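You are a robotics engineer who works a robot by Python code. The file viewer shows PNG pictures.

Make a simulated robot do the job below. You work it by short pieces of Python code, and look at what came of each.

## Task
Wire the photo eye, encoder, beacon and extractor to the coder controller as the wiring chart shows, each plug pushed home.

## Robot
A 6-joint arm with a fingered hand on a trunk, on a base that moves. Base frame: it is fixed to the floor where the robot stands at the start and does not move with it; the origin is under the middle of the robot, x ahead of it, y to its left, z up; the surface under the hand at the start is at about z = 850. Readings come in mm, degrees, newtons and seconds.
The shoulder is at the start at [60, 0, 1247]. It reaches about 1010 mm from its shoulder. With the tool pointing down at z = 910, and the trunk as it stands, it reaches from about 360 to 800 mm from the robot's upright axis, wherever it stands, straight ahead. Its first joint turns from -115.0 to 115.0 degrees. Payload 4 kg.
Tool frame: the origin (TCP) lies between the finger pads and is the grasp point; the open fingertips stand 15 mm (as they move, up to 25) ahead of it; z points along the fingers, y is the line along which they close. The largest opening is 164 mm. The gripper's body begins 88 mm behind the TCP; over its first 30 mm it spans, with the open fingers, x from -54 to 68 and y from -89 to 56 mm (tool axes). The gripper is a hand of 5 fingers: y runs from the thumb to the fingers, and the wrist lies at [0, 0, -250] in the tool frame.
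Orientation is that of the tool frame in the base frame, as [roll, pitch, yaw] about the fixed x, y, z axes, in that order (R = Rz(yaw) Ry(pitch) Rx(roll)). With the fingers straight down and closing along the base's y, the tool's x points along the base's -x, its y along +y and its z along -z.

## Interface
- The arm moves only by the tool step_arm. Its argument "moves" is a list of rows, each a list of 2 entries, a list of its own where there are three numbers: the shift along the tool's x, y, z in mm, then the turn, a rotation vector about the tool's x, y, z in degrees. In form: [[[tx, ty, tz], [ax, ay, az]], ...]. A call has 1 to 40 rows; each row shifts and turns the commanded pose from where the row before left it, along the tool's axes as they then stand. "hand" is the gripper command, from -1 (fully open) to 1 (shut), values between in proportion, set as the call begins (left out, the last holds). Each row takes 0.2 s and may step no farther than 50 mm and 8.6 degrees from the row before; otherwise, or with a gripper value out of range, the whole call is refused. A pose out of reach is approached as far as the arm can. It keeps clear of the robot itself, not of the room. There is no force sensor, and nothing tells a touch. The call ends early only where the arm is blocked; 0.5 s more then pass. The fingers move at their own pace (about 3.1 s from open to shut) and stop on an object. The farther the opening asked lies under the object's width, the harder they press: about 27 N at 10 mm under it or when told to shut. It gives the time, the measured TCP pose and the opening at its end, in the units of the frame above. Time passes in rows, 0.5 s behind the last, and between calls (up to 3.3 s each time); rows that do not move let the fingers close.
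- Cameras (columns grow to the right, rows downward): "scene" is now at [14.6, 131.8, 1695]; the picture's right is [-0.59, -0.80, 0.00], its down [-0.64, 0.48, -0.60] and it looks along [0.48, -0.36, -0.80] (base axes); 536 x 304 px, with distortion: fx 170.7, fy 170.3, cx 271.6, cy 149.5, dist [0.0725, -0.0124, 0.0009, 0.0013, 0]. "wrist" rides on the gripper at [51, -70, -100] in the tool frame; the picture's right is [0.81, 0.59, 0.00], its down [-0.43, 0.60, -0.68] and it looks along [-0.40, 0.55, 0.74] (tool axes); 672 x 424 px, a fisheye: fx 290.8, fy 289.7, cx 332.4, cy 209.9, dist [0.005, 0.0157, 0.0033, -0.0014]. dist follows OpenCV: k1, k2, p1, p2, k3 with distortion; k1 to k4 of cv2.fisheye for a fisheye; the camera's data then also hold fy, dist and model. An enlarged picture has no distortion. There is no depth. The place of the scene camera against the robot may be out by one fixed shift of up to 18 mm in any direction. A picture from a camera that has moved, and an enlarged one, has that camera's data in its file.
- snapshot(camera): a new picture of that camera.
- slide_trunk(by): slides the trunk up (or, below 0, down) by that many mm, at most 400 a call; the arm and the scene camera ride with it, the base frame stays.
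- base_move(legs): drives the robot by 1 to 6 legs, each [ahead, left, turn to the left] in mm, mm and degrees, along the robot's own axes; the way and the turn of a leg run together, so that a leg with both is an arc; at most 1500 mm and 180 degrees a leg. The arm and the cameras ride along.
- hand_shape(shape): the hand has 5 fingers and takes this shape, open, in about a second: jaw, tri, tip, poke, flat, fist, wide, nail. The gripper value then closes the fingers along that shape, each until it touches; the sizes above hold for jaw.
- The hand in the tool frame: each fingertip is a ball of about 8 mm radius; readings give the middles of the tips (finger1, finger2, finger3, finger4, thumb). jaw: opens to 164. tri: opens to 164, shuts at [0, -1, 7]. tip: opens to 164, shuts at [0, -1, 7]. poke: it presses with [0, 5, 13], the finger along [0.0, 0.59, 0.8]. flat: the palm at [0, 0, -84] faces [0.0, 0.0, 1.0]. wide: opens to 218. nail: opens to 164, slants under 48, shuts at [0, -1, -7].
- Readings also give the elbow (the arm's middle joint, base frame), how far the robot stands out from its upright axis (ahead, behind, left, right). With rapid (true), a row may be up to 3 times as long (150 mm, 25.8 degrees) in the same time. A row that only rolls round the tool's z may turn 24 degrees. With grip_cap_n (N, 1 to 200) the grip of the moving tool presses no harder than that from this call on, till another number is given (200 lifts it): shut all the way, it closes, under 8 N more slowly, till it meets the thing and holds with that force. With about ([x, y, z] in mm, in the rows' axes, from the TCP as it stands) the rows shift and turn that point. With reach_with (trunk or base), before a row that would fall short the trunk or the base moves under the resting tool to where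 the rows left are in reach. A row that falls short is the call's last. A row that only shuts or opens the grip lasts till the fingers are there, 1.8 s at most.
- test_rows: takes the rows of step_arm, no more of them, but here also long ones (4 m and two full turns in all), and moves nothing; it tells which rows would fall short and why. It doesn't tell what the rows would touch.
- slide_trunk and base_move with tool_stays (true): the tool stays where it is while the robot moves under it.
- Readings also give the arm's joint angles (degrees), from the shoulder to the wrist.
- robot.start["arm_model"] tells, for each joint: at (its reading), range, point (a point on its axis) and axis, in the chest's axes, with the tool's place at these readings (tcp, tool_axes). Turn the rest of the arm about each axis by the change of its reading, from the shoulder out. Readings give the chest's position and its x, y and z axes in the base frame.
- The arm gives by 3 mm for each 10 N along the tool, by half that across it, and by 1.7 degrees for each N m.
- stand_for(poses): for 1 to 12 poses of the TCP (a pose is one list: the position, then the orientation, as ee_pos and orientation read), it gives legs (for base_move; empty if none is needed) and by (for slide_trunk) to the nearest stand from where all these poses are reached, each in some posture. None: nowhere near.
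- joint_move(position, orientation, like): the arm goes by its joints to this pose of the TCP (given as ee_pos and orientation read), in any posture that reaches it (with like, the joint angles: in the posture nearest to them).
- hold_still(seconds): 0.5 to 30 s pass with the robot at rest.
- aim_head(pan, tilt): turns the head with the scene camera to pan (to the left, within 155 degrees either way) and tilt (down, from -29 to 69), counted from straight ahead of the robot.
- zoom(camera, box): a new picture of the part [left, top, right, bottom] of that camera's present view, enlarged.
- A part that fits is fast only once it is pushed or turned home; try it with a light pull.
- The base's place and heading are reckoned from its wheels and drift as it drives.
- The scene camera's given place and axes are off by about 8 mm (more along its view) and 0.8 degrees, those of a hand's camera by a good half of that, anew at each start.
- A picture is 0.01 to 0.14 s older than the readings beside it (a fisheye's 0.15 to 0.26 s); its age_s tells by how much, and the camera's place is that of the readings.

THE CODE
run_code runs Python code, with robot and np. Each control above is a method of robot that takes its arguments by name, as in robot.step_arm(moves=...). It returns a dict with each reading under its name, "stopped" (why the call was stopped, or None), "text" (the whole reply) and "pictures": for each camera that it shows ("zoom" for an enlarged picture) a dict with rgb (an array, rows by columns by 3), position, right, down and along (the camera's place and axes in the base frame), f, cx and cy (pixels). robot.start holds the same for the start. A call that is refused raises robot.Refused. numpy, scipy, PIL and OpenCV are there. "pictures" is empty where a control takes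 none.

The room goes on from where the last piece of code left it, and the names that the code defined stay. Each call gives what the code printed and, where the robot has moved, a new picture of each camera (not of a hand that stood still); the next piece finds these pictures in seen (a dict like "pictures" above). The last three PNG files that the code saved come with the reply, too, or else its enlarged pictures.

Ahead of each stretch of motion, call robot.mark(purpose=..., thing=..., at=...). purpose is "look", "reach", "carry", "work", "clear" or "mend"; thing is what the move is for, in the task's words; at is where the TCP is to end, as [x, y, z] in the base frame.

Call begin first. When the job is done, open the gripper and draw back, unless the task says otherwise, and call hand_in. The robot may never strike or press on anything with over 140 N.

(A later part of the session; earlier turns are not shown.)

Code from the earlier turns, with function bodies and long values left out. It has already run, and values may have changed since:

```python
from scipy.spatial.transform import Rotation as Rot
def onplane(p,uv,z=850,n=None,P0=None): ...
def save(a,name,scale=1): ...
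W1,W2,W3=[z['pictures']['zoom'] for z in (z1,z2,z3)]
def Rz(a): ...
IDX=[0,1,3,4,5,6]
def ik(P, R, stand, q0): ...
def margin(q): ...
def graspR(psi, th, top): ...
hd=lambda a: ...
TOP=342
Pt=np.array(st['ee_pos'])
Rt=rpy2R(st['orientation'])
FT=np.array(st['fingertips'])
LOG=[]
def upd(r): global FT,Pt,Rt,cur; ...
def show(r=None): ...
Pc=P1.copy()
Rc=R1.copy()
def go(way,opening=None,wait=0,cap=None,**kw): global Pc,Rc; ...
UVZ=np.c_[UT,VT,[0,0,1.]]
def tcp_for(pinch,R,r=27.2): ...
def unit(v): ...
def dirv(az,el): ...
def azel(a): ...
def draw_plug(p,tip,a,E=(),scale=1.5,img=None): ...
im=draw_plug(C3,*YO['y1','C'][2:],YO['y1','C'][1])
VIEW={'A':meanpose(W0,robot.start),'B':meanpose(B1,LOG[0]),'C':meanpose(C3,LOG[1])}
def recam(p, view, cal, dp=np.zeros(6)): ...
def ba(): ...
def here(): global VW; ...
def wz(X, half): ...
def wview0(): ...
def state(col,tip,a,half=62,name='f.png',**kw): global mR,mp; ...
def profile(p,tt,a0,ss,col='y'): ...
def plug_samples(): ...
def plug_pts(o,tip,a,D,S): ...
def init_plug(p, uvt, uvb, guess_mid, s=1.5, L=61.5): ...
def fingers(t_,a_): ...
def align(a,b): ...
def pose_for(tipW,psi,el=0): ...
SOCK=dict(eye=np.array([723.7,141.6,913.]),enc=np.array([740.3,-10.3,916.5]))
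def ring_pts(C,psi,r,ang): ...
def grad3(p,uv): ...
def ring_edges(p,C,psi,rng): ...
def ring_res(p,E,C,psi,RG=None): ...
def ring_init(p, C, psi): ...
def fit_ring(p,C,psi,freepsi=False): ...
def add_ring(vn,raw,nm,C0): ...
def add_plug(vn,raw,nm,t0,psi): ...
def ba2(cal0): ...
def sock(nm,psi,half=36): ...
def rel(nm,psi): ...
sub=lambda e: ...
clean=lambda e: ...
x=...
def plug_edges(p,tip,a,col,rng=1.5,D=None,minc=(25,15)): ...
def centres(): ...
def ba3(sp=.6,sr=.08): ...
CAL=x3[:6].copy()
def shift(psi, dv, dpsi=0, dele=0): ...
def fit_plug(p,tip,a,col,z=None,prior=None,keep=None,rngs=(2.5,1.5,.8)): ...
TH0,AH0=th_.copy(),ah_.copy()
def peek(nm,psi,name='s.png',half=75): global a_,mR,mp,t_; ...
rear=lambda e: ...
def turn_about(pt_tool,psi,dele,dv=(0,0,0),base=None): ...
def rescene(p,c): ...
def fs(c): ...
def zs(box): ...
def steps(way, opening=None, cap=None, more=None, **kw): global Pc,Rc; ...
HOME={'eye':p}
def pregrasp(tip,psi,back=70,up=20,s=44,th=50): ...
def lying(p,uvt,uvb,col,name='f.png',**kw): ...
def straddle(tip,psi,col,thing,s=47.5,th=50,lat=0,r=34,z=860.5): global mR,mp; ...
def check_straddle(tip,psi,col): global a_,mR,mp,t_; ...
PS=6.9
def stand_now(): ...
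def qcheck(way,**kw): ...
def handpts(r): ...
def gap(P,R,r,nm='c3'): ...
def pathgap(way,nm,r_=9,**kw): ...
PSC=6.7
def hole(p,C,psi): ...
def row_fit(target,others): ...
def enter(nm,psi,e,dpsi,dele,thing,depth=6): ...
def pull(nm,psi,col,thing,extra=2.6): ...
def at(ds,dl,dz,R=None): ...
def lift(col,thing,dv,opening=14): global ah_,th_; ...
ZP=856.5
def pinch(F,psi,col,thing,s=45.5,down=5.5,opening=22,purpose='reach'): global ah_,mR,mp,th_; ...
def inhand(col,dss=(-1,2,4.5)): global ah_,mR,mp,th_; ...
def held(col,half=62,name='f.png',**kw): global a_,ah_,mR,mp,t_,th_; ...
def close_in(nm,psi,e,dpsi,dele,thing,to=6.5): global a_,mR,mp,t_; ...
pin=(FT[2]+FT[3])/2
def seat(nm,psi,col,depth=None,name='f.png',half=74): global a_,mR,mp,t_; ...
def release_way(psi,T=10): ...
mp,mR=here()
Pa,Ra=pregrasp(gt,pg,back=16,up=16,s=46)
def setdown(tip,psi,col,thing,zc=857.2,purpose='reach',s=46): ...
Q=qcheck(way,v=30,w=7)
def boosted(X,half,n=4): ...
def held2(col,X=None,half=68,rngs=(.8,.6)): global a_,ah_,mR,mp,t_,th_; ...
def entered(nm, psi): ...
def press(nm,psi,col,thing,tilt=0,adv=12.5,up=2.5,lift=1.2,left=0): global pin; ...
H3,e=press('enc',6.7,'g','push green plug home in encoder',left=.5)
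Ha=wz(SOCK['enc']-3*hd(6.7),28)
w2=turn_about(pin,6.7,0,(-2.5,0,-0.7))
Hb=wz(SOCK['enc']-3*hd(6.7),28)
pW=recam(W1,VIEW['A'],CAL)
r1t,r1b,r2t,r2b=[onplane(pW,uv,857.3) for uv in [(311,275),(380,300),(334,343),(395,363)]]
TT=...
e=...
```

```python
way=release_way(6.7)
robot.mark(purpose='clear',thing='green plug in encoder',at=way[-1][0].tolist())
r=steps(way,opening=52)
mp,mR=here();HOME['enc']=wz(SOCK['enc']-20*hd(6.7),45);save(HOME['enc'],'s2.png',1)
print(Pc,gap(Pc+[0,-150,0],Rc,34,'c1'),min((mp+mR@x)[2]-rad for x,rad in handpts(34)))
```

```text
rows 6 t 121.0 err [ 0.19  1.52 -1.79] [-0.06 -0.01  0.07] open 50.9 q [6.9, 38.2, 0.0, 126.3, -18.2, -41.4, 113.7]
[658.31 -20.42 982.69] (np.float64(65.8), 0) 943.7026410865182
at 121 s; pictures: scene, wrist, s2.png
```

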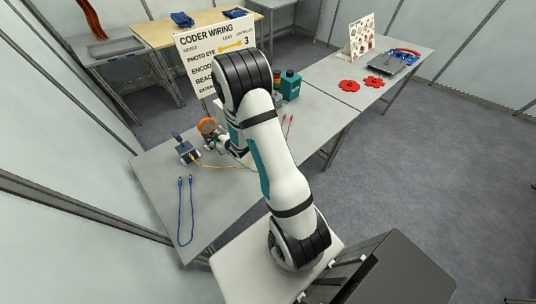

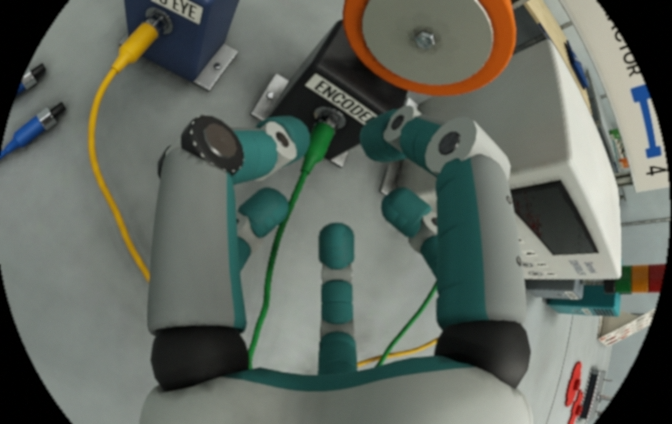

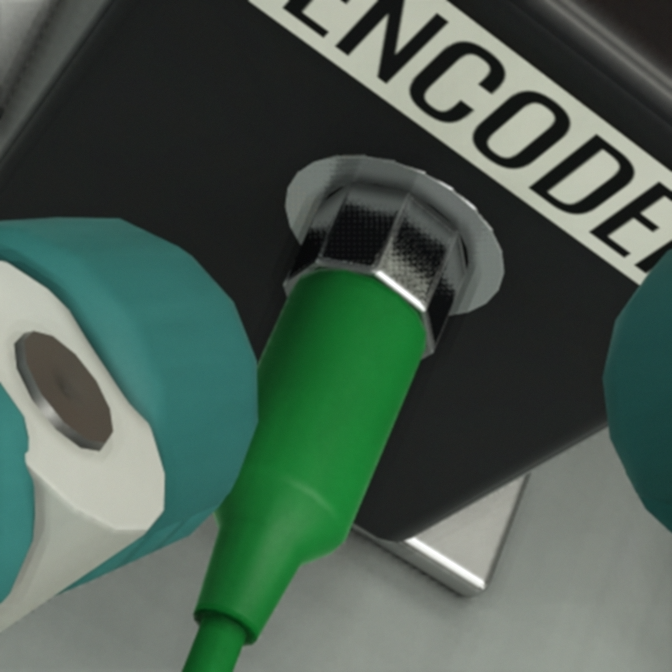

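```python
p=robot.snapshot(camera='scene')['pictures']['scene'];save(p,'s.png',2)
```

```text
at 121 s; pictures: s.png
```

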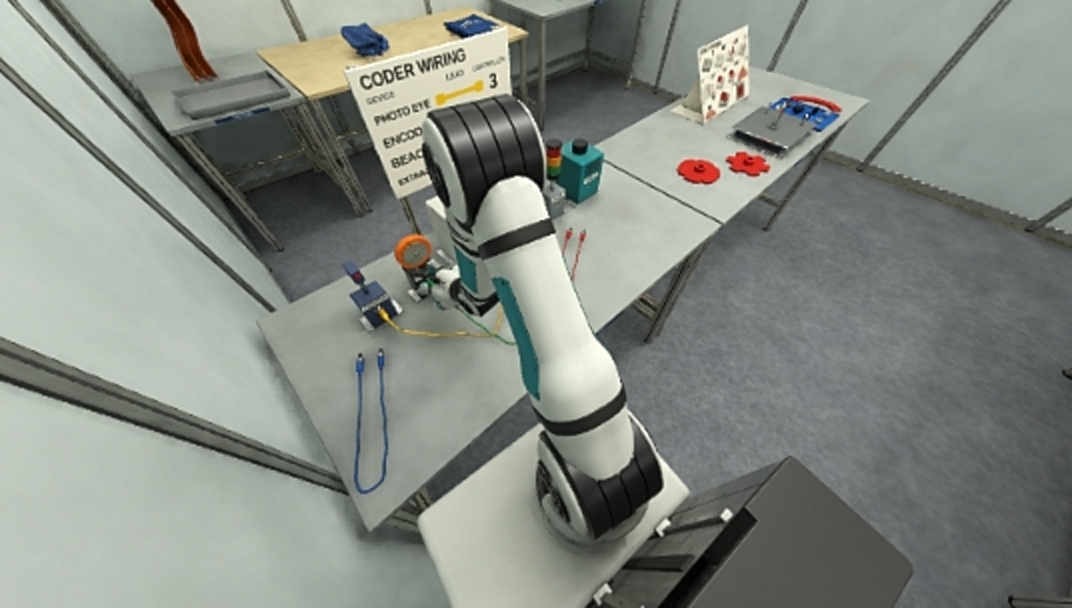

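```python
c0=np.array(cur['chest position']);s0=stand_now()
robot.mark(purpose='reach',thing='red lead (beacon) plug',at=(Pc+[0,-300,0]).tolist())
r=upd(robot.base_move(legs=[[0,-300,0]]));show()
s1=stand_now();print(s0,s1)
dR=Rz(s1[3]-s0[3]);Pc=dR@(Pc-c0)+np.array(cur['chest position']);Rc=dR@Rc
print('Pt-Pc',Pt-Pc,np.degrees(Rot.from_matrix(Rt@Rc.T).as_rotvec()))
p=robot.snapshot(camera='scene')['pictures']['scene'];save(p,'s.png',2)
w=robot.snapshot(camera='wrist')['pictures']['wrist'];save(w,'f.png',1.5)
```

```text
t : 123.4
stopped : None
ee_pos : [657.3, -325.2, 980.4]
orientation : [-155.4, -52.1, -22.8]
opening : 51.4
fingertips : [[32.4, -9.7, 7.4], [19.8, 27.8, 6.2], [-19.6, 26.7, 5.6], [-31.6, -10.7, 7.3], [0.5, -34.6, 7.2]]
joint angles : [6.9, 38.2, 0.0, 126.3, -18.2, -41.5, 113.7]
chest position : [1.3, -304.5, 1246.7]
robot x, y, heading : [-2.1, -302.6, 0.2]
(1.6, 0.6, 1246.6, np.float64(0.0)) (1.3, -304.5, 1246.7, np.float64(-0.11459140623778596))
Pt-Pc [-0.66  1.63 -2.39] [-0.08  0.11  0.01]
at 123 s; pictures: scene, wrist, s.png, f.png
```

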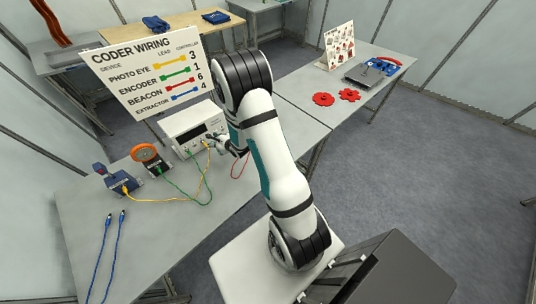

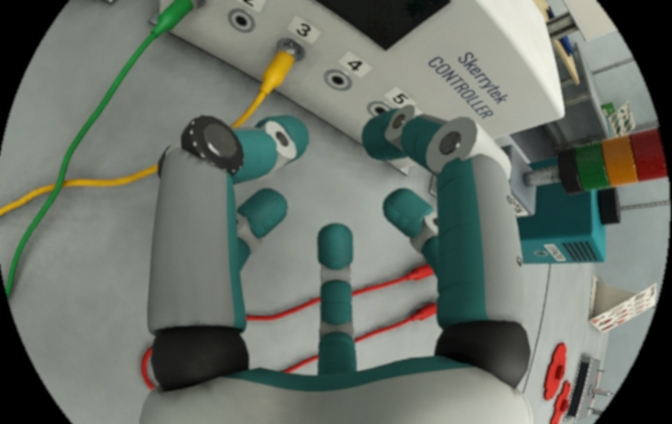

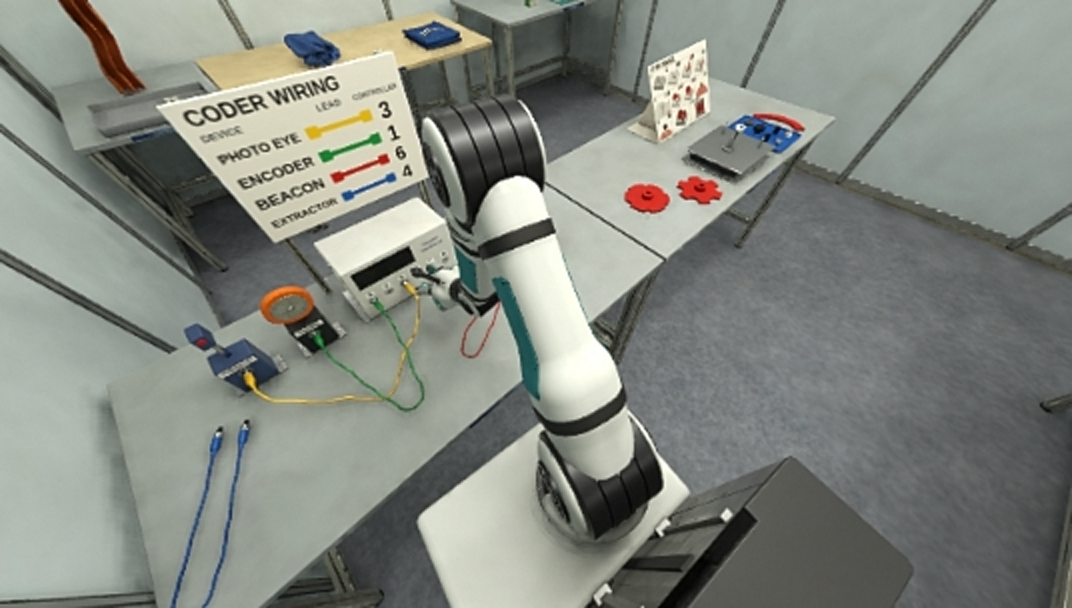

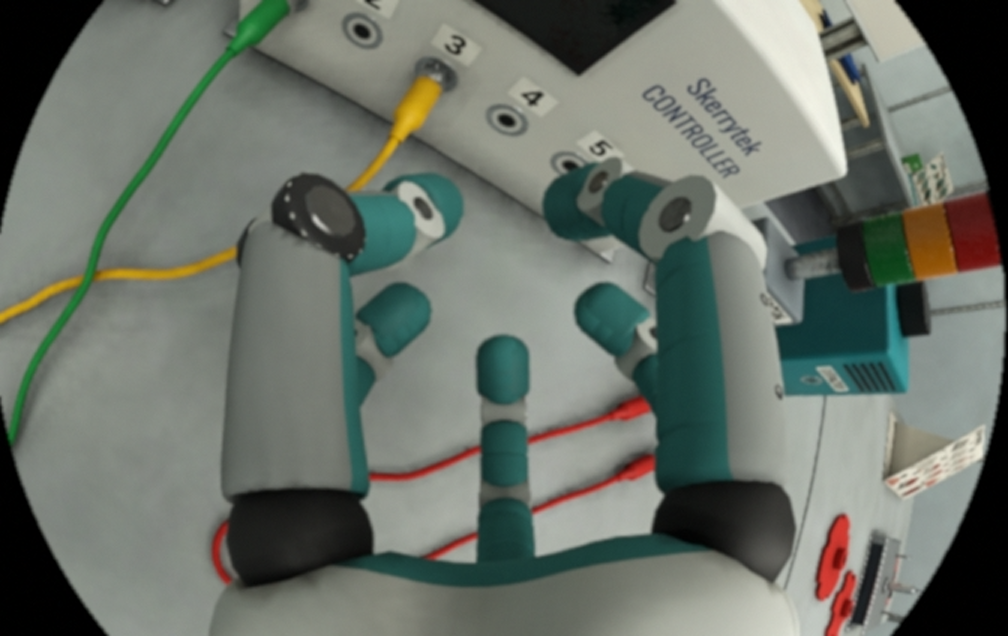

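```python
mp,mR=here();print(mp-Pc)
old={k_:v.copy() for k_,v in SOCK.items()}
for nm in('c2','c4'):
    p=wz(SOCK[nm],26);C,ps,E,sd=fit_ring(p,SOCK[nm],PSC);print(nm,C,C-old[nm],len(E),round(sd,2))
x=row_fit(4,[2]);print(x-old['c4'])
r2=np.array([725.3,-538.9,857.3]);r1=np.array([686.6,-570.8,857.3])
p=wz(r2-50*hd(-51.6)+[-20,-15,0],80)
im=draw_plug(p,r2,hd(-51.6));save(im,'f.png')
im=draw_plug(p,r1,hd(-51.8));save(im,'s.png')
Pa,Ra=pregrasp(r2,-51.6,back=16,up=16,s=46);print(Pa,Pc)
way=[(0.5*(Pc+Pa)+[-10,0,25],Rot.from_matrix([Rc,Ra]).mean().as_matrix()),(Pa,Ra)]
Q=qcheck(way,v=40,w=7.8);print(Q[-1])
```

```text
[-0.5   1.33 -2.38]
Traceback (most recent call last):
  File "code110", line 4, in <module>
    p=wz(SOCK[nm],26);C,ps,E,sd=fit_ring(p,SOCK[nm],PSC);print(nm,C,C-old[nm],len(E),round(sd,2))
  File "code20", line 8, in wz
    u,v=proj(recam(wview0(),VW,CAL),X)[0];p=zoom('wrist',[u-half,v-half,u+half,v+half]);q=recam(p,VW,CAL);q['raw']=p;q['view']=VW;return q
                                            ~~~~^^^^^^^^^^^^^^^^^^^^^^^^^^^^^^^^^^^^^^^
  File "code4", line 34, in zoom
    def zoom(cam,box): return robot.zoom(camera=cam,box=[int(round(b)) for b in box])['pictures']['zoom']
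                              ~~~~~~~~~~^^^^^^^^^^^^^^^^^^^^^^^^^^^^^^^^^^^^^^^^^^^^^
Refused: -8 is not a number from 0 to 424
at 123 s; pictures: none, as the robot has not moved
```

```python
for nm in('c4',):
    p=wz(SOCK[nm],26);C,ps,E,sd=fit_ring(p,SOCK[nm],PSC);print(nm,C,C-old[nm],len(E),round(sd,2))
for nm,hf in(('c2',17),('c4',20)):
    p=wz(SOCK[nm],hf);hh=hole(p,SOCK[nm],PSC)
    if hh: print(nm,onplane(p,hh[0],n=hd(PSC),P0=SOCK[nm])-SOCK[nm],hh[1])
r2=np.array([725.3,-538.9,857.3]);r1=np.array([686.6,-570.8,857.3])
p=wz(r2-50*hd(-51.6)+[-20,-15,0],60)
im=draw_plug(p,r2,hd(-51.6));save(im,'f.png')
im=draw_plug(p,r1,hd(-51.8));save(im,'s.png')
Pa,Ra=pregrasp(r2,-51.6,back=16,up=16,s=46);print(Pa,Pc)
way=[(0.5*(Pc+Pa)+[-10,0,25],Rot.from_matrix([Rc,Ra]).mean().as_matrix()),(Pa,Ra)]
Q=qcheck(way,v=40,w=7.8);print(Q[-1])
```

```text
c4 [ 773.56 -305.19  918.08] [ 0.04 -4.65  0.25] 132 0.47
c2 [ 0.48 -4.13 -1.19] 5.09250063402969
c4 [ 0.56 -4.75 -0.35] 5.069720944422288
[ 696.77 -502.9   912.85] [ 657.96 -326.83  982.79]
q min [  5.  38. 100. -15. -41.  76.] max [  7.  54. 126.  70. -35. 113.] step [ 1.  4.  6. 12.  1.  6.]
[  5.16  54.41   0.    99.96  70.29 -36.07  75.82]
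at 123 s; pictures: f.png, s.png
```

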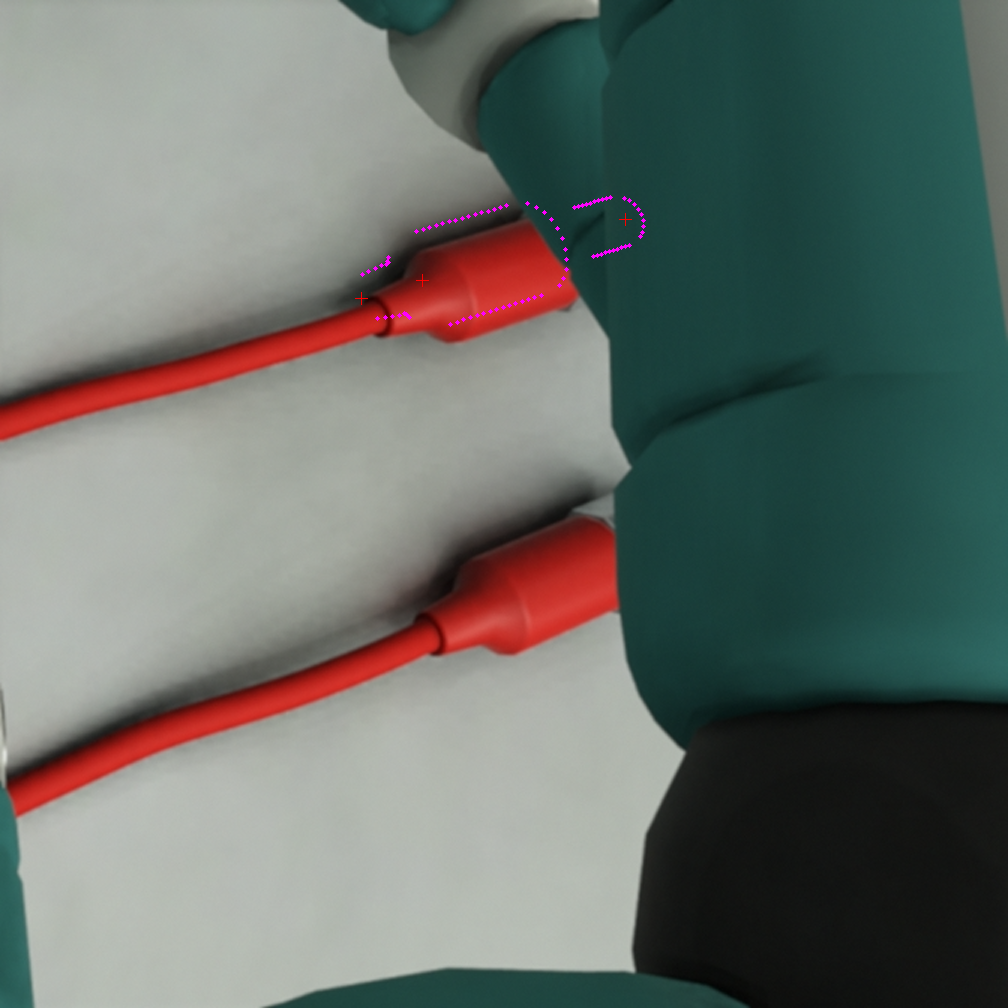

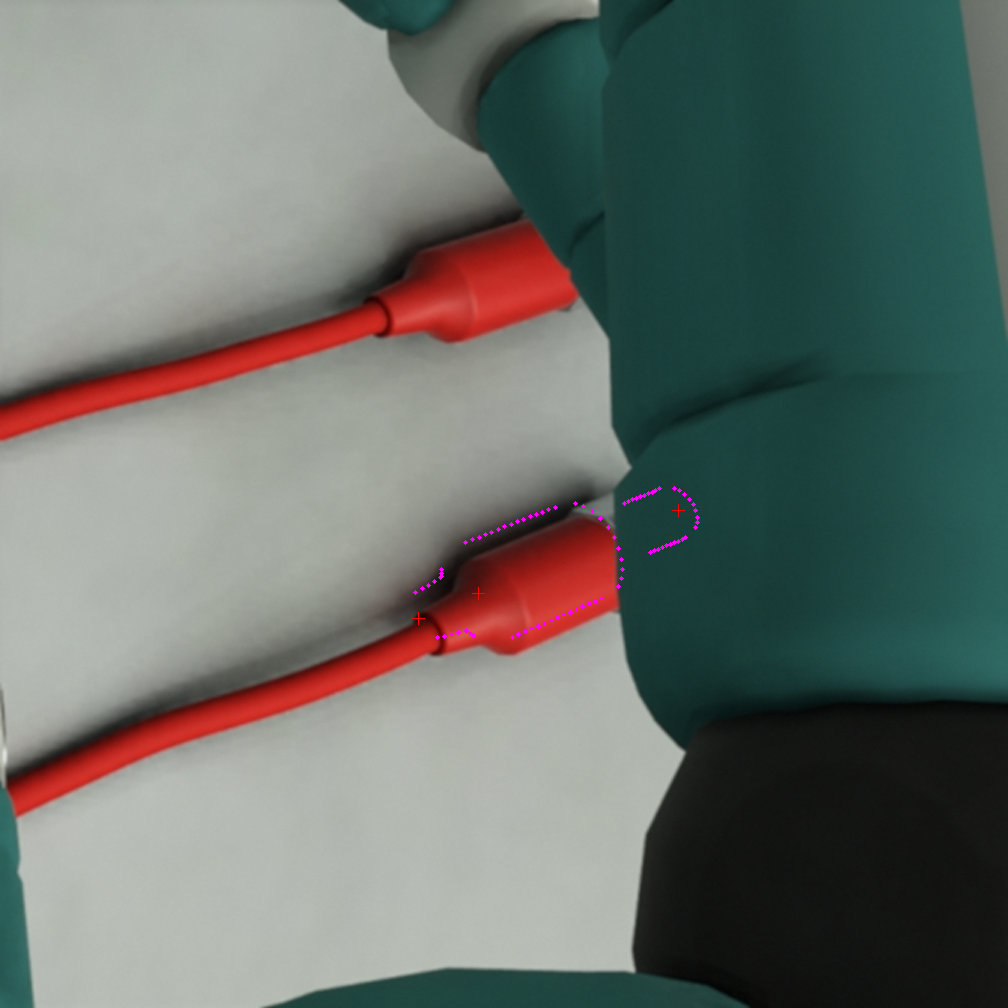

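```python
DR=np.array([0.1,-4.6,0])
for k_ in SOCK: SOCK[k_]=old[k_]+DR
pr=lambda t,a:np.r_[(t[2]-ZP)/.7,a[2]*300]
for nm,t0,ps in(('r2',r2+DR,-51.6),('r1',r1+DR,-51.8)):
    t,a,E,sd=fit_plug(p,t0,hd(ps),'r',prior=pr,keep=lambda e:e[0][0] in('body','cone','rel'));print(nm,t,azel(a),len(E),sd)
r2=r2+DR;r1=r1+DR
Pa,Ra=pregrasp(r2,-51.6,back=16,up=16,s=46)
way=[(0.5*(Pc+Pa)+[-10,0,22],Rot.from_matrix([Rc,Ra]).mean().as_matrix()),(Pa,Ra)]
pathgap(way,'c6',r_=34,v=40,w=7.8);pathgap(way,'bea',r_=34,v=40,w=7.8)
robot.mark(purpose='reach',thing='red lead (beacon), first plug',at=Pa.tolist())
go(way,v=40,w=7.8)
D2,F=check_straddle(r2,-51.6,'r')
```

```text
r2 [ 724.74 -542.43  857.7 ] (np.float64(-51.07377000556001), np.float64(0.07406744912462693)) 43 0.06401870845622216
r1 [ 686.08 -573.13  857.85] (np.float64(-51.009860422449215), np.float64(0.04732219432142514)) 43 0.07448927931491968
least gap to the face 47.5
least gap to the face 49.4
rows 10 t 125.9 err [-0.67  1.5  -2.75] [ 0.09 -0.11 -0.05] open 51.5 q [5.6, 54.4, 0.0, 100.2, 69.3, -36.1, 76.8]
fit [ 724.16 -544.07  856.43] [-52.07  -1.65] 78 0.091
[[ 33.81   0.79   7.4 ]
 [ 10.24  32.56   6.2 ]
 [-26.89  19.34   5.6 ]
 [-26.75 -19.94   7.3 ]
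 [ 11.17 -32.75   7.2 ]] 
pair along,left,up [-61.03 -18.62  27.47] [-59.87  20.67  26.56]
at 126 s; pictures: scene, wrist, f.png
```

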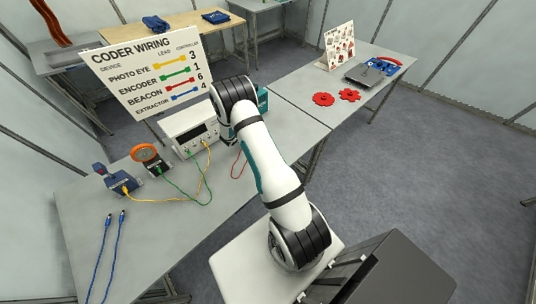

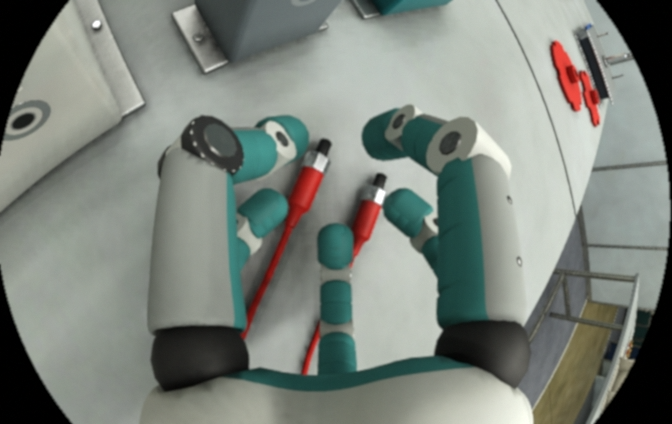

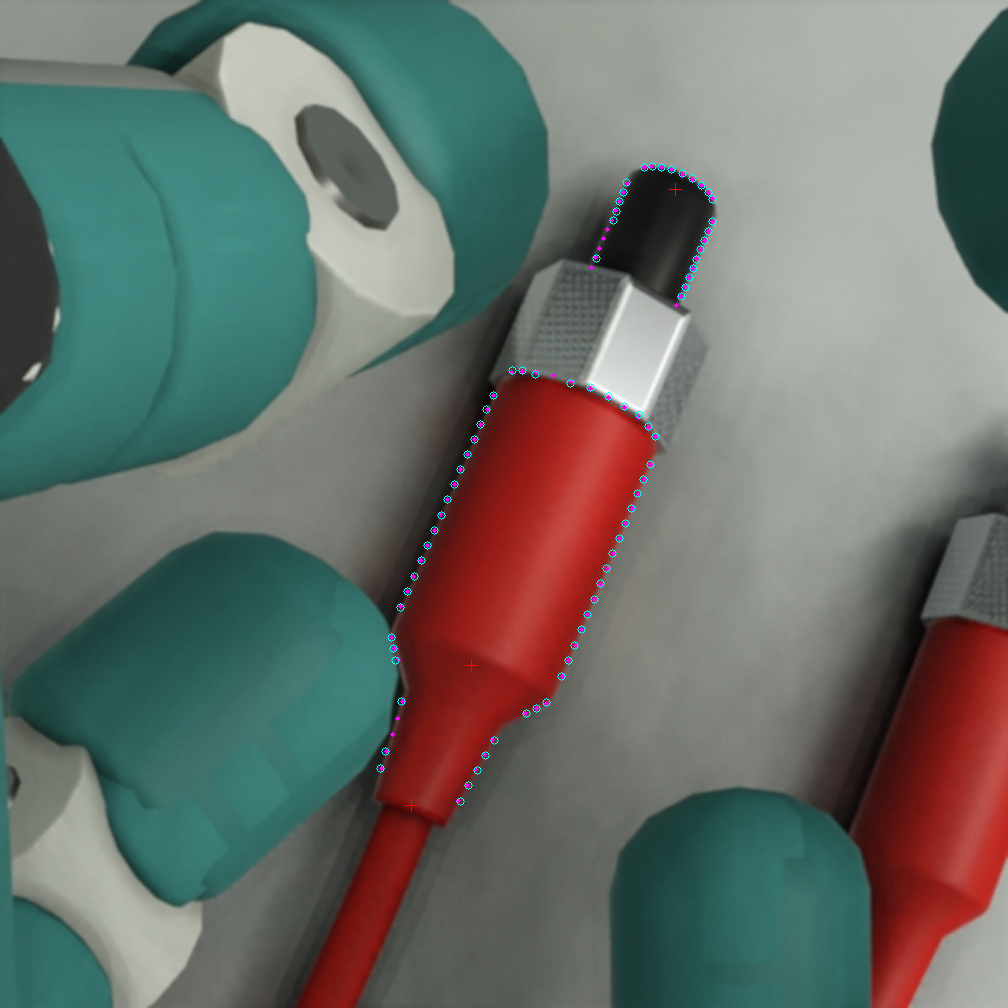

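```python
tip=np.array([724.4,-543.8,857.3]);psi=-52.0
F,m,u=setdown(tip,psi,'r','red lead (beacon), first plug')
```

```text
rows 6 t 127.6 err [ 1.63  3.81 -1.27] [ 0.17 -0.02  0.28] open 51.2 q [6.6, 59.1, 0.0, 95.8, 67.9, -35.6, 77.4]
fit [ 724.97 -542.17  856.19] [-52.02  -2.13] 79 0.069
[[ 33.81   0.79   7.4 ]
 [ 10.24  32.56   6.2 ]
 [-26.6   20.06   6.2 ]
 [-25.96 -20.11   6.6 ]
 [ 11.17 -32.75   7.2 ]] 
pair along,left,up [-45.09 -18.59   0.32] [-44.61  21.57   0.67]
pair [-44.8    1.49   2.16] u -26.3 z 858.4
at 128 s; pictures: scene, wrist, f.png
```

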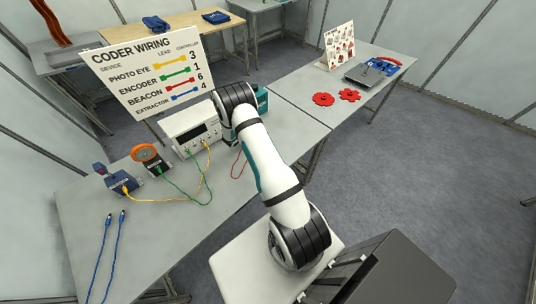

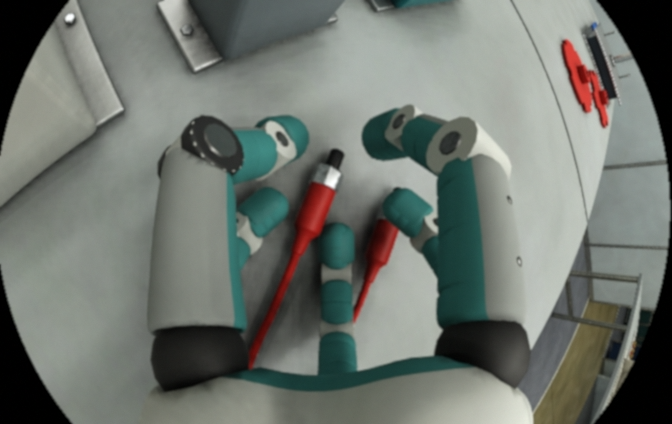

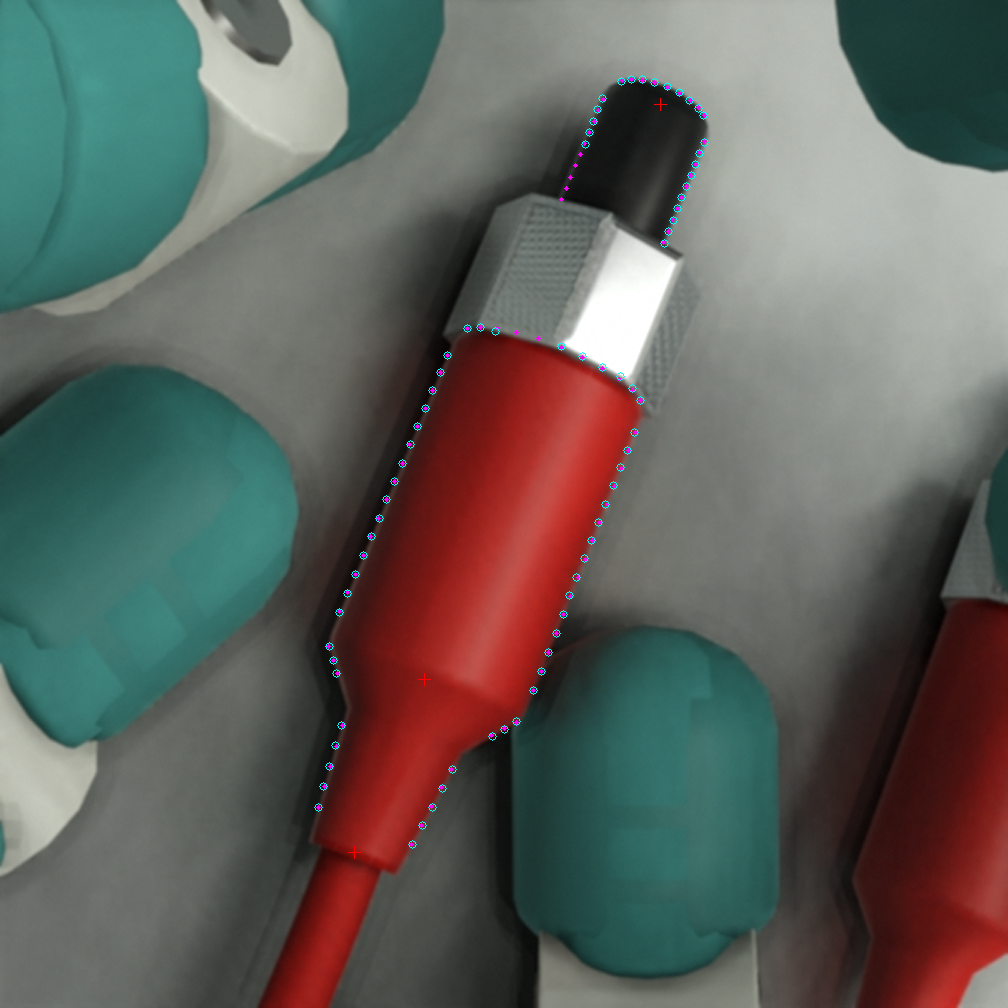

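```python
p=pinch(F,psi,'r','red lead (beacon), first plug')
th_,ah_=TH0+1.5*AH0,AH0.copy();p=held('r',half=68)
```

```text
[-1.43 -0.23 -5.5 ]
rows 4 t 128.9 err [ 0.86  1.34 -2.57] [ 0.07 -0.04  0.38] open 22.3 q [6.7, 59.7, 0.0, 95.9, 66.7, -36.0, 78.6]
[[ 16.07   0.7    5.9 ]
 [  5.44  16.28   5.5 ]
 [-15.32  14.16   6.5 ]
 [-15.09 -13.74   6.7 ]
 [  5.27 -17.53   5.5 ]]
tip [ 725.53 -547.27  859.63] azel [-52.74   0.17] 36 0.103 | in hand [10.75  1.14 39.55] [0.64 0.02 0.76] 49.8
[[-22.29  -0.02  25.77]
 [-29.14 -15.73  17.88]
 [-41.81 -13.85   1.37]
 [-42.06  14.05   1.45]
 [-29.92  18.06  17.79]]
at 129 s; pictures: scene, wrist, s.png, f.png
```

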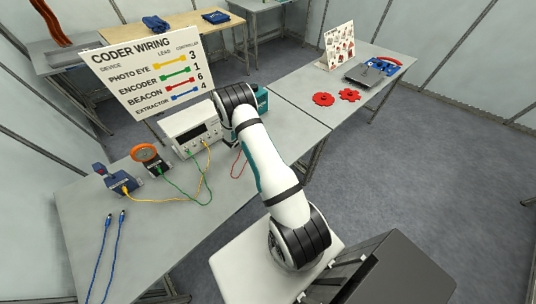

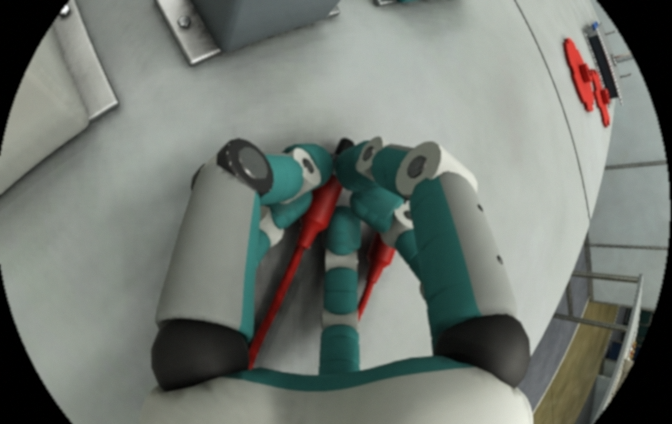

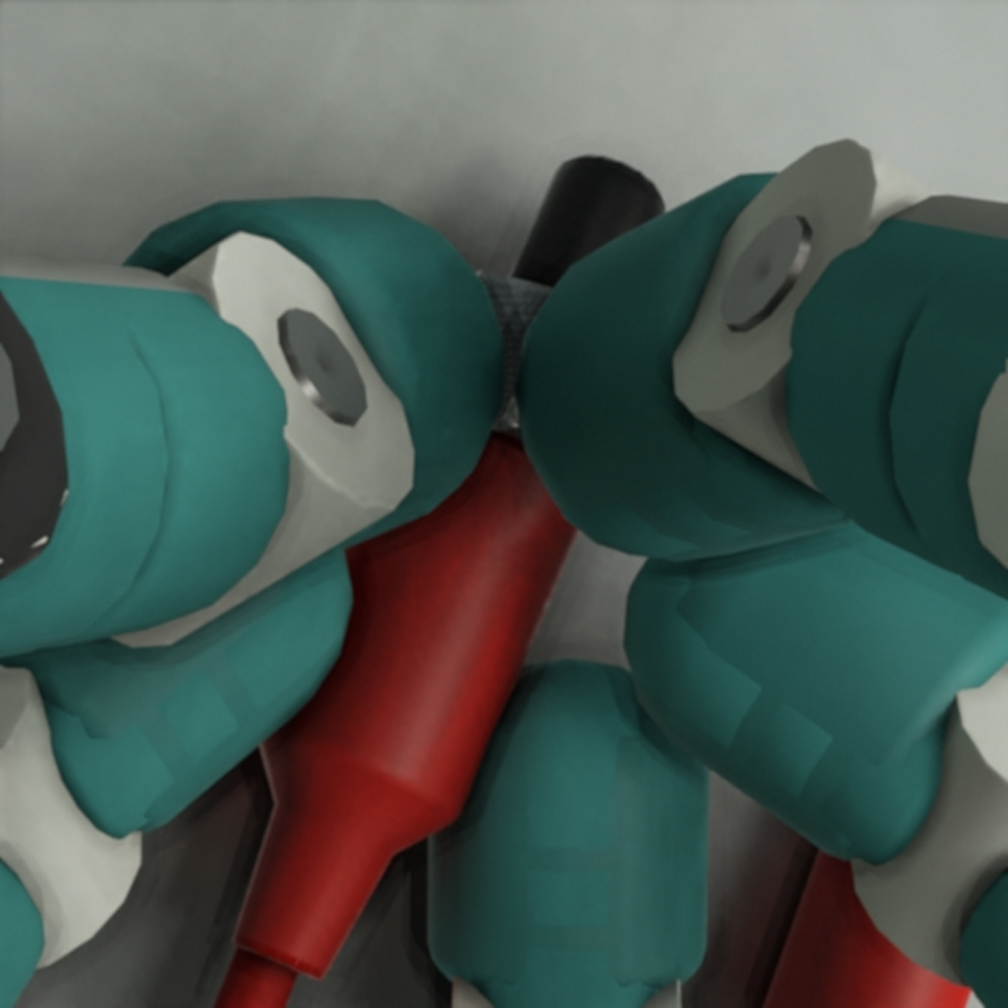

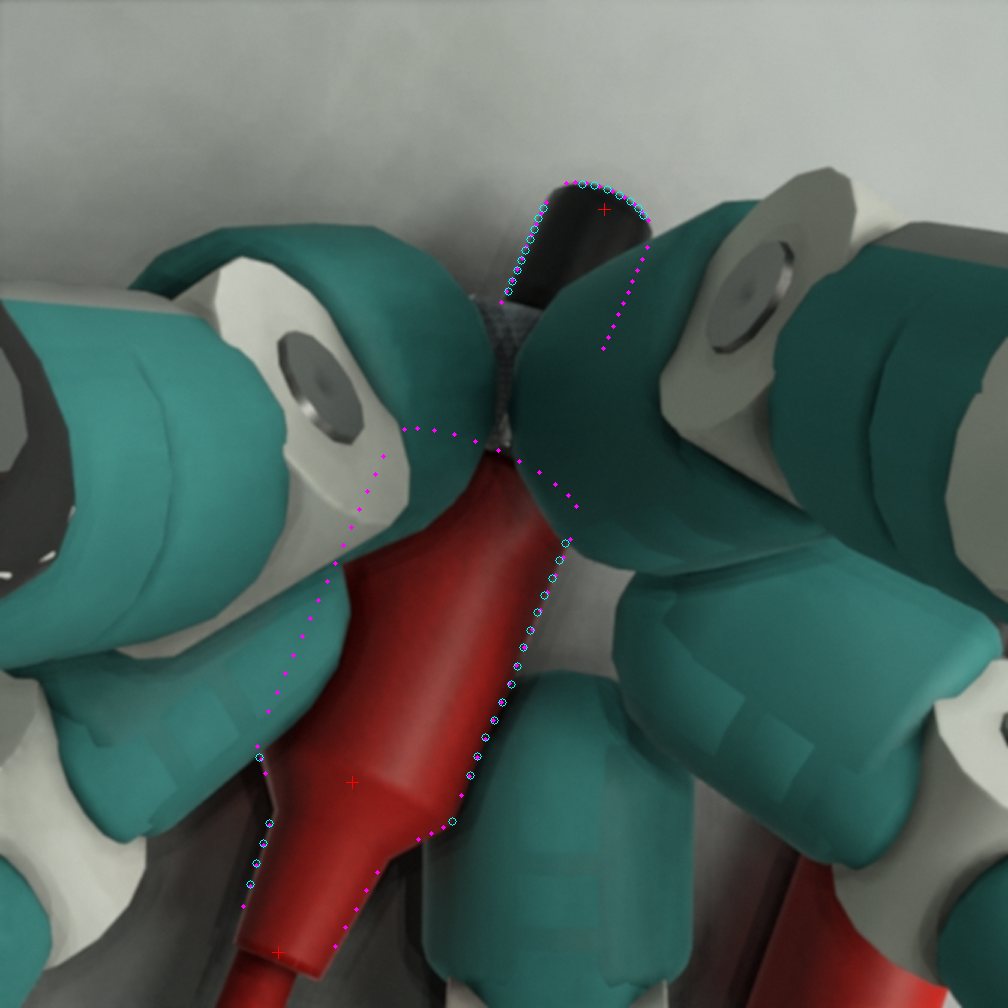

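```python
prev=None
for i,L in enumerate(LOG):
    f=np.array(L['fingertips'])@UVZ
    if prev is None or abs(L['opening']-prev)>1.5 or i==len(LOG)-1:
        print(i,L['t'],L['opening'],np.round(L['ee_pos']),' | '.join(' '.join('%5.1f'%x for x in a) for a in f))
    prev=L['opening']
```

```text
0 5.9 164.1 [ 548.  -23. 1077.]  90.9  -0.1   6.6 |  27.7  85.9   6.9 | -72.5  51.9   7.0 | -73.2 -52.7   7.4 |  27.8 -85.4   6.3
1 8.7 52.0 [ 589. -138.  934.]  33.3   0.7   6.0 |  10.5  31.6   5.8 | -27.6  18.9   6.3 | -27.4 -19.9   6.6 |  11.1 -32.2   7.3
3 11.9 31.1 [ 602. -176.  880.]   7.9  -0.5  -2.8 |   3.2   9.2  -1.0 |  -8.5  12.5   1.7 |  -8.2 -14.0   2.1 |   4.2 -11.5   0.0
13 29.0 51.9 [651. 133. 981.]  33.1   1.0   5.8 |  10.5  31.7   6.5 | -27.0  19.5   6.0 | -26.9 -19.1   6.9 |   9.9 -30.9   5.3
16 35.4 22.1 [ 543. -148.  880.]  16.9  -0.1   6.9 |   5.8  16.2   6.7 | -19.0  15.2   5.9 | -20.0 -14.4   7.5 |   4.6 -16.9   7.3
17 37.7 0.9 [ 548. -155.  924.]  -2.1   9.8   5.9 |  -9.8  -2.3   3.4 | -16.7   5.1   2.2 |  -7.3 -10.7   0.8 |   1.2  -2.4   4.2
18 39.0 50.3 [ 545. -154.  907.]  33.1   0.6   6.3 |  10.3  31.2   7.3 | -26.7  19.7   6.9 | -27.5 -19.0   5.5 |  10.6 -32.3   7.4
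20 41.7 28.7 [ 543. -150.  880.]   9.6  -1.6   0.6 |   3.0   9.6   0.0 |  -9.2  13.5   3.2 |  -9.1 -13.6   2.7 |   4.1 -11.8   1.2
22 49.1 52.5 [ 672. -195.  940.]  33.6  -0.4   6.8 |  10.6  32.3   5.8 | -28.2  19.4   7.6 | -27.5 -18.9   5.5 |  11.1 -32.2   6.0
23 51.3 40.7 [ 719. -199.  881.]  28.2   0.4   6.4 |   8.1  26.0   6.9 | -22.4  15.9   5.9 | -22.5 -16.3   7.0 |   8.9 -25.7   5.9
24 52.8 18.2 [ 721. -201.  876.]  10.3  -0.7   3.7 |   2.6  10.0   4.0 | -10.6  10.1   4.8 |  -9.5  -9.1   4.8 |   4.2 -12.5   5.8
25 54.7 13.4 [ 685. -189.  876.]  14.6  -0.7   5.8 |   4.7  13.8   6.8 | -12.5   8.7   7.6 | -12.9  -8.9   7.2 |   5.5 -13.3   6.3
26 55.8 51.7 [ 686. -192.  885.]  33.2   0.5   5.8 |   9.5  31.6   5.9 | -27.2  19.8   5.7 | -26.7 -20.4   5.8 |  10.6 -32.2   6.6
28 58.4 33.2 [ 706. -204.  881.]   8.7  -0.9  -2.7 |   3.2   9.5  -2.2 |  -8.4  12.1   1.1 |  -8.7 -14.0   0.7 |   3.0 -10.3  -1.2
34 69.2 51.7 [ 693. -265.  984.]  33.9   0.5   7.4 |   9.6  31.2   5.9 | -26.4  19.9   7.1 | -26.9 -21.0   5.9 |   9.8 -32.9   6.8
38 79.3 27.4 [360. 138. 878.]   9.3  -0.5   1.8 |   3.2   8.6  -0.2 |  -9.4  14.6   3.2 |  -8.8 -12.6   3.1 |   4.5 -13.6   1.8
39 81.2 15.7 [369. 134. 901.]   9.8  -0.9   4.2 |   2.4   9.9   3.0 |  -8.6  13.4   6.0 |  -8.7 -11.8   5.2 |   4.3 -11.2   4.8
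40 83.2 52.5 [368. 136. 897.]  33.6   0.2   6.0 |  10.7  32.3   5.6 | -28.9  19.5   6.1 | -29.4 -20.2   6.5 |  10.4 -32.6   7.2
42 86.0 26.3 [371. 137. 876.]  10.2  -1.3   0.0 |   3.4   9.6   0.4 |  -9.7  14.2   2.9 |  -9.6 -13.9   2.8 |   3.2 -11.5   2.0
50 100.8 52.4 [ 677. -175.  986.]  33.2  -0.0   5.3 |   9.7  31.9   6.1 | -27.2  19.4   5.7 | -26.2 -20.3   5.8 |   9.7 -31.9   6.0
53 108.3 32.9 [335. 135. 878.]   7.7  -0.7  -3.2 |   3.7   8.6  -1.3 |  -7.4  12.4   1.1 |  -8.6 -14.4   1.1 |   3.9 -10.2  -0.8
61 121.0 50.9 [658. -19. 981.]  33.8   0.8   7.4 |  11.2  31.7   6.3 | -26.6  19.7   4.9 | -26.7 -19.9   7.3 |  11.2 -32.8   7.2
65 128.9 22.3 [ 704. -517.  876.]  16.1   0.7   5.9 |   5.4  16.3   5.5 | -15.3  14.2   6.5 | -15.1 -13.7   6.7 |   5.3 -17.5   5.5
at 129 s; pictures: none, as the robot has not moved
```

```python
robot.mark(purpose='reach',thing='red lead (beacon), first plug',at=(Pc+[0,0,-1.5]).tolist())
go([(Pc+[0,0,-1.5]-1.5*hd(psi),Rc)],opening=10,wait=2);print(FT@UVZ)
p=inhand('r')
```

```text
rows 3 t 130.1 err [ 2.08 -0.24 -2.87] [ 0.09 -0.11  0.35] open 15.1 q [6.7, 59.9, 0.0, 95.9, 66.5, -36.1, 78.9]
[[ 10.5   -0.27   2.9 ]
 [  2.6    8.83   3.6 ]
 [ -9.45  12.59   6.  ]
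 [ -8.54 -12.87   5.5 ]
 [  2.72  -7.74   2.5 ]]
tip [ 727.54 -547.55  861.21] azel [-54.2   -4.68] 38 0.04 | in hand [14.81  0.59 38.65] [0.58 0.04 0.82] 54.7
[[-31.67  -0.5   17.15]
 [-35.26  -9.78  10.32]
 [-40.1  -13.78  -0.9 ]
 [-41.1   11.67   0.09]
 [-36.81   6.74  11.03]]
at 130 s; pictures: scene, wrist, f.png
```

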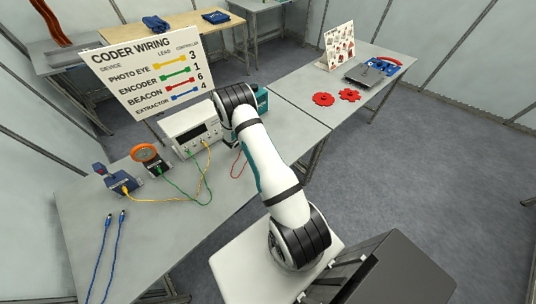

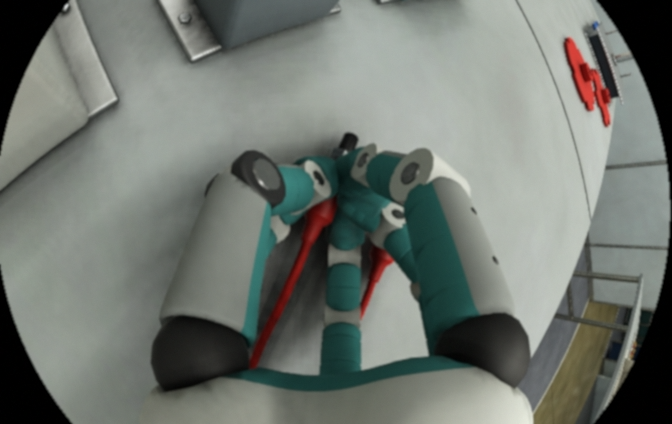

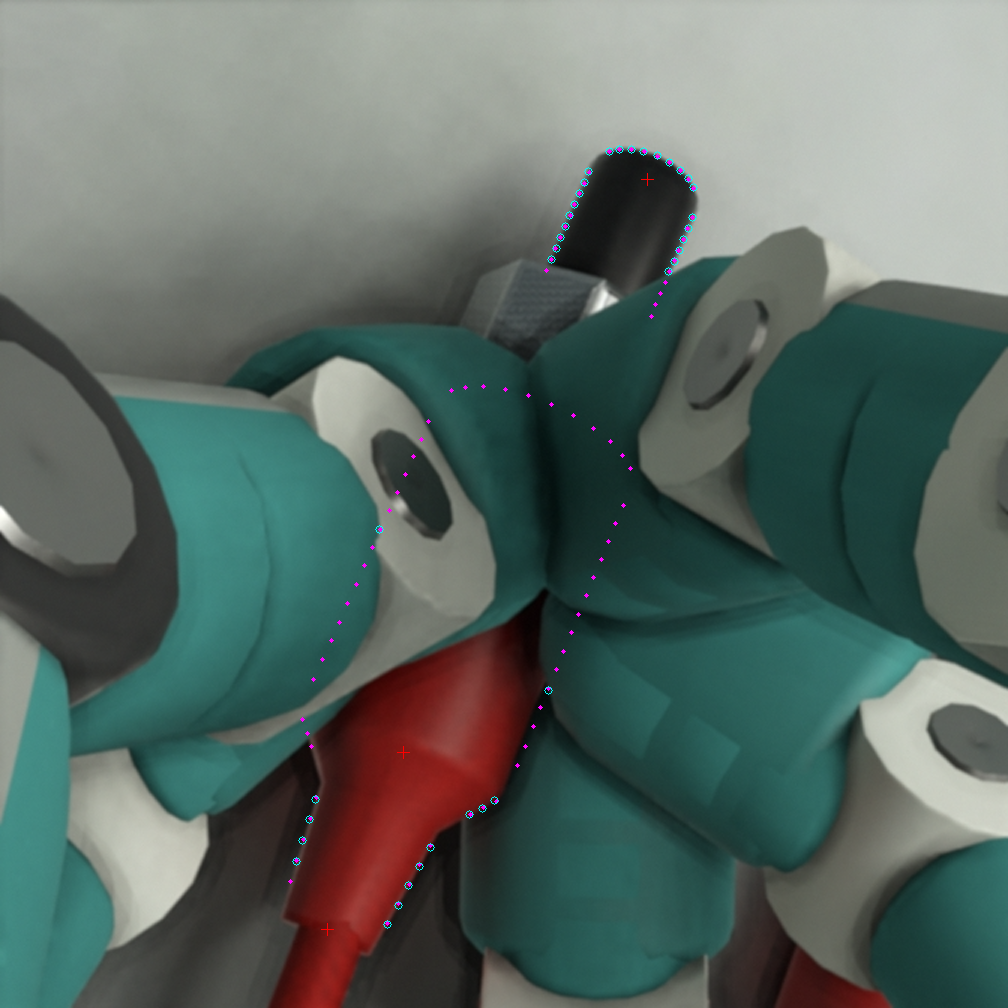

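```python
P2=Pc+[2,6,20];robot.mark(purpose='carry',thing='red lead (beacon), first plug to controller socket 6',at=P2.tolist())
go([(Pc+[0,0,2],Rc),(P2,Rc)],v=7,opening=2);print(FT@UVZ)
p=held('r',half=68)
```

```text
rows 6 t 131.8 err [ 0.68  1.06 -2.77] [ 0.09 -0.11  0.35] open 14.7 q [5.9, 57.2, 0.0, 97.3, 68.9, -35.9, 76.7]
[[  9.18   0.88   3.1 ]
 [  1.74   7.92   1.8 ]
 [ -8.47  12.81   5.2 ]
 [ -8.55 -13.5    5.1 ]
 [  2.92  -6.73   2.9 ]]
tip [ 728.85 -541.73  878.11] azel [-51.49  -3.21] 43 0.101 | in hand [13.01  0.4  40.98] [ 0.6 -0.   0.8] 53.3
[[-32.64  -0.45  19.59]
 [-38.15  -7.48  14.4 ]
 [-41.54 -12.34   4.17]
 [-41.62  13.97   4.22]
 [-36.53   7.17  14.71]]
at 132 s; pictures: scene, wrist, f.png
```

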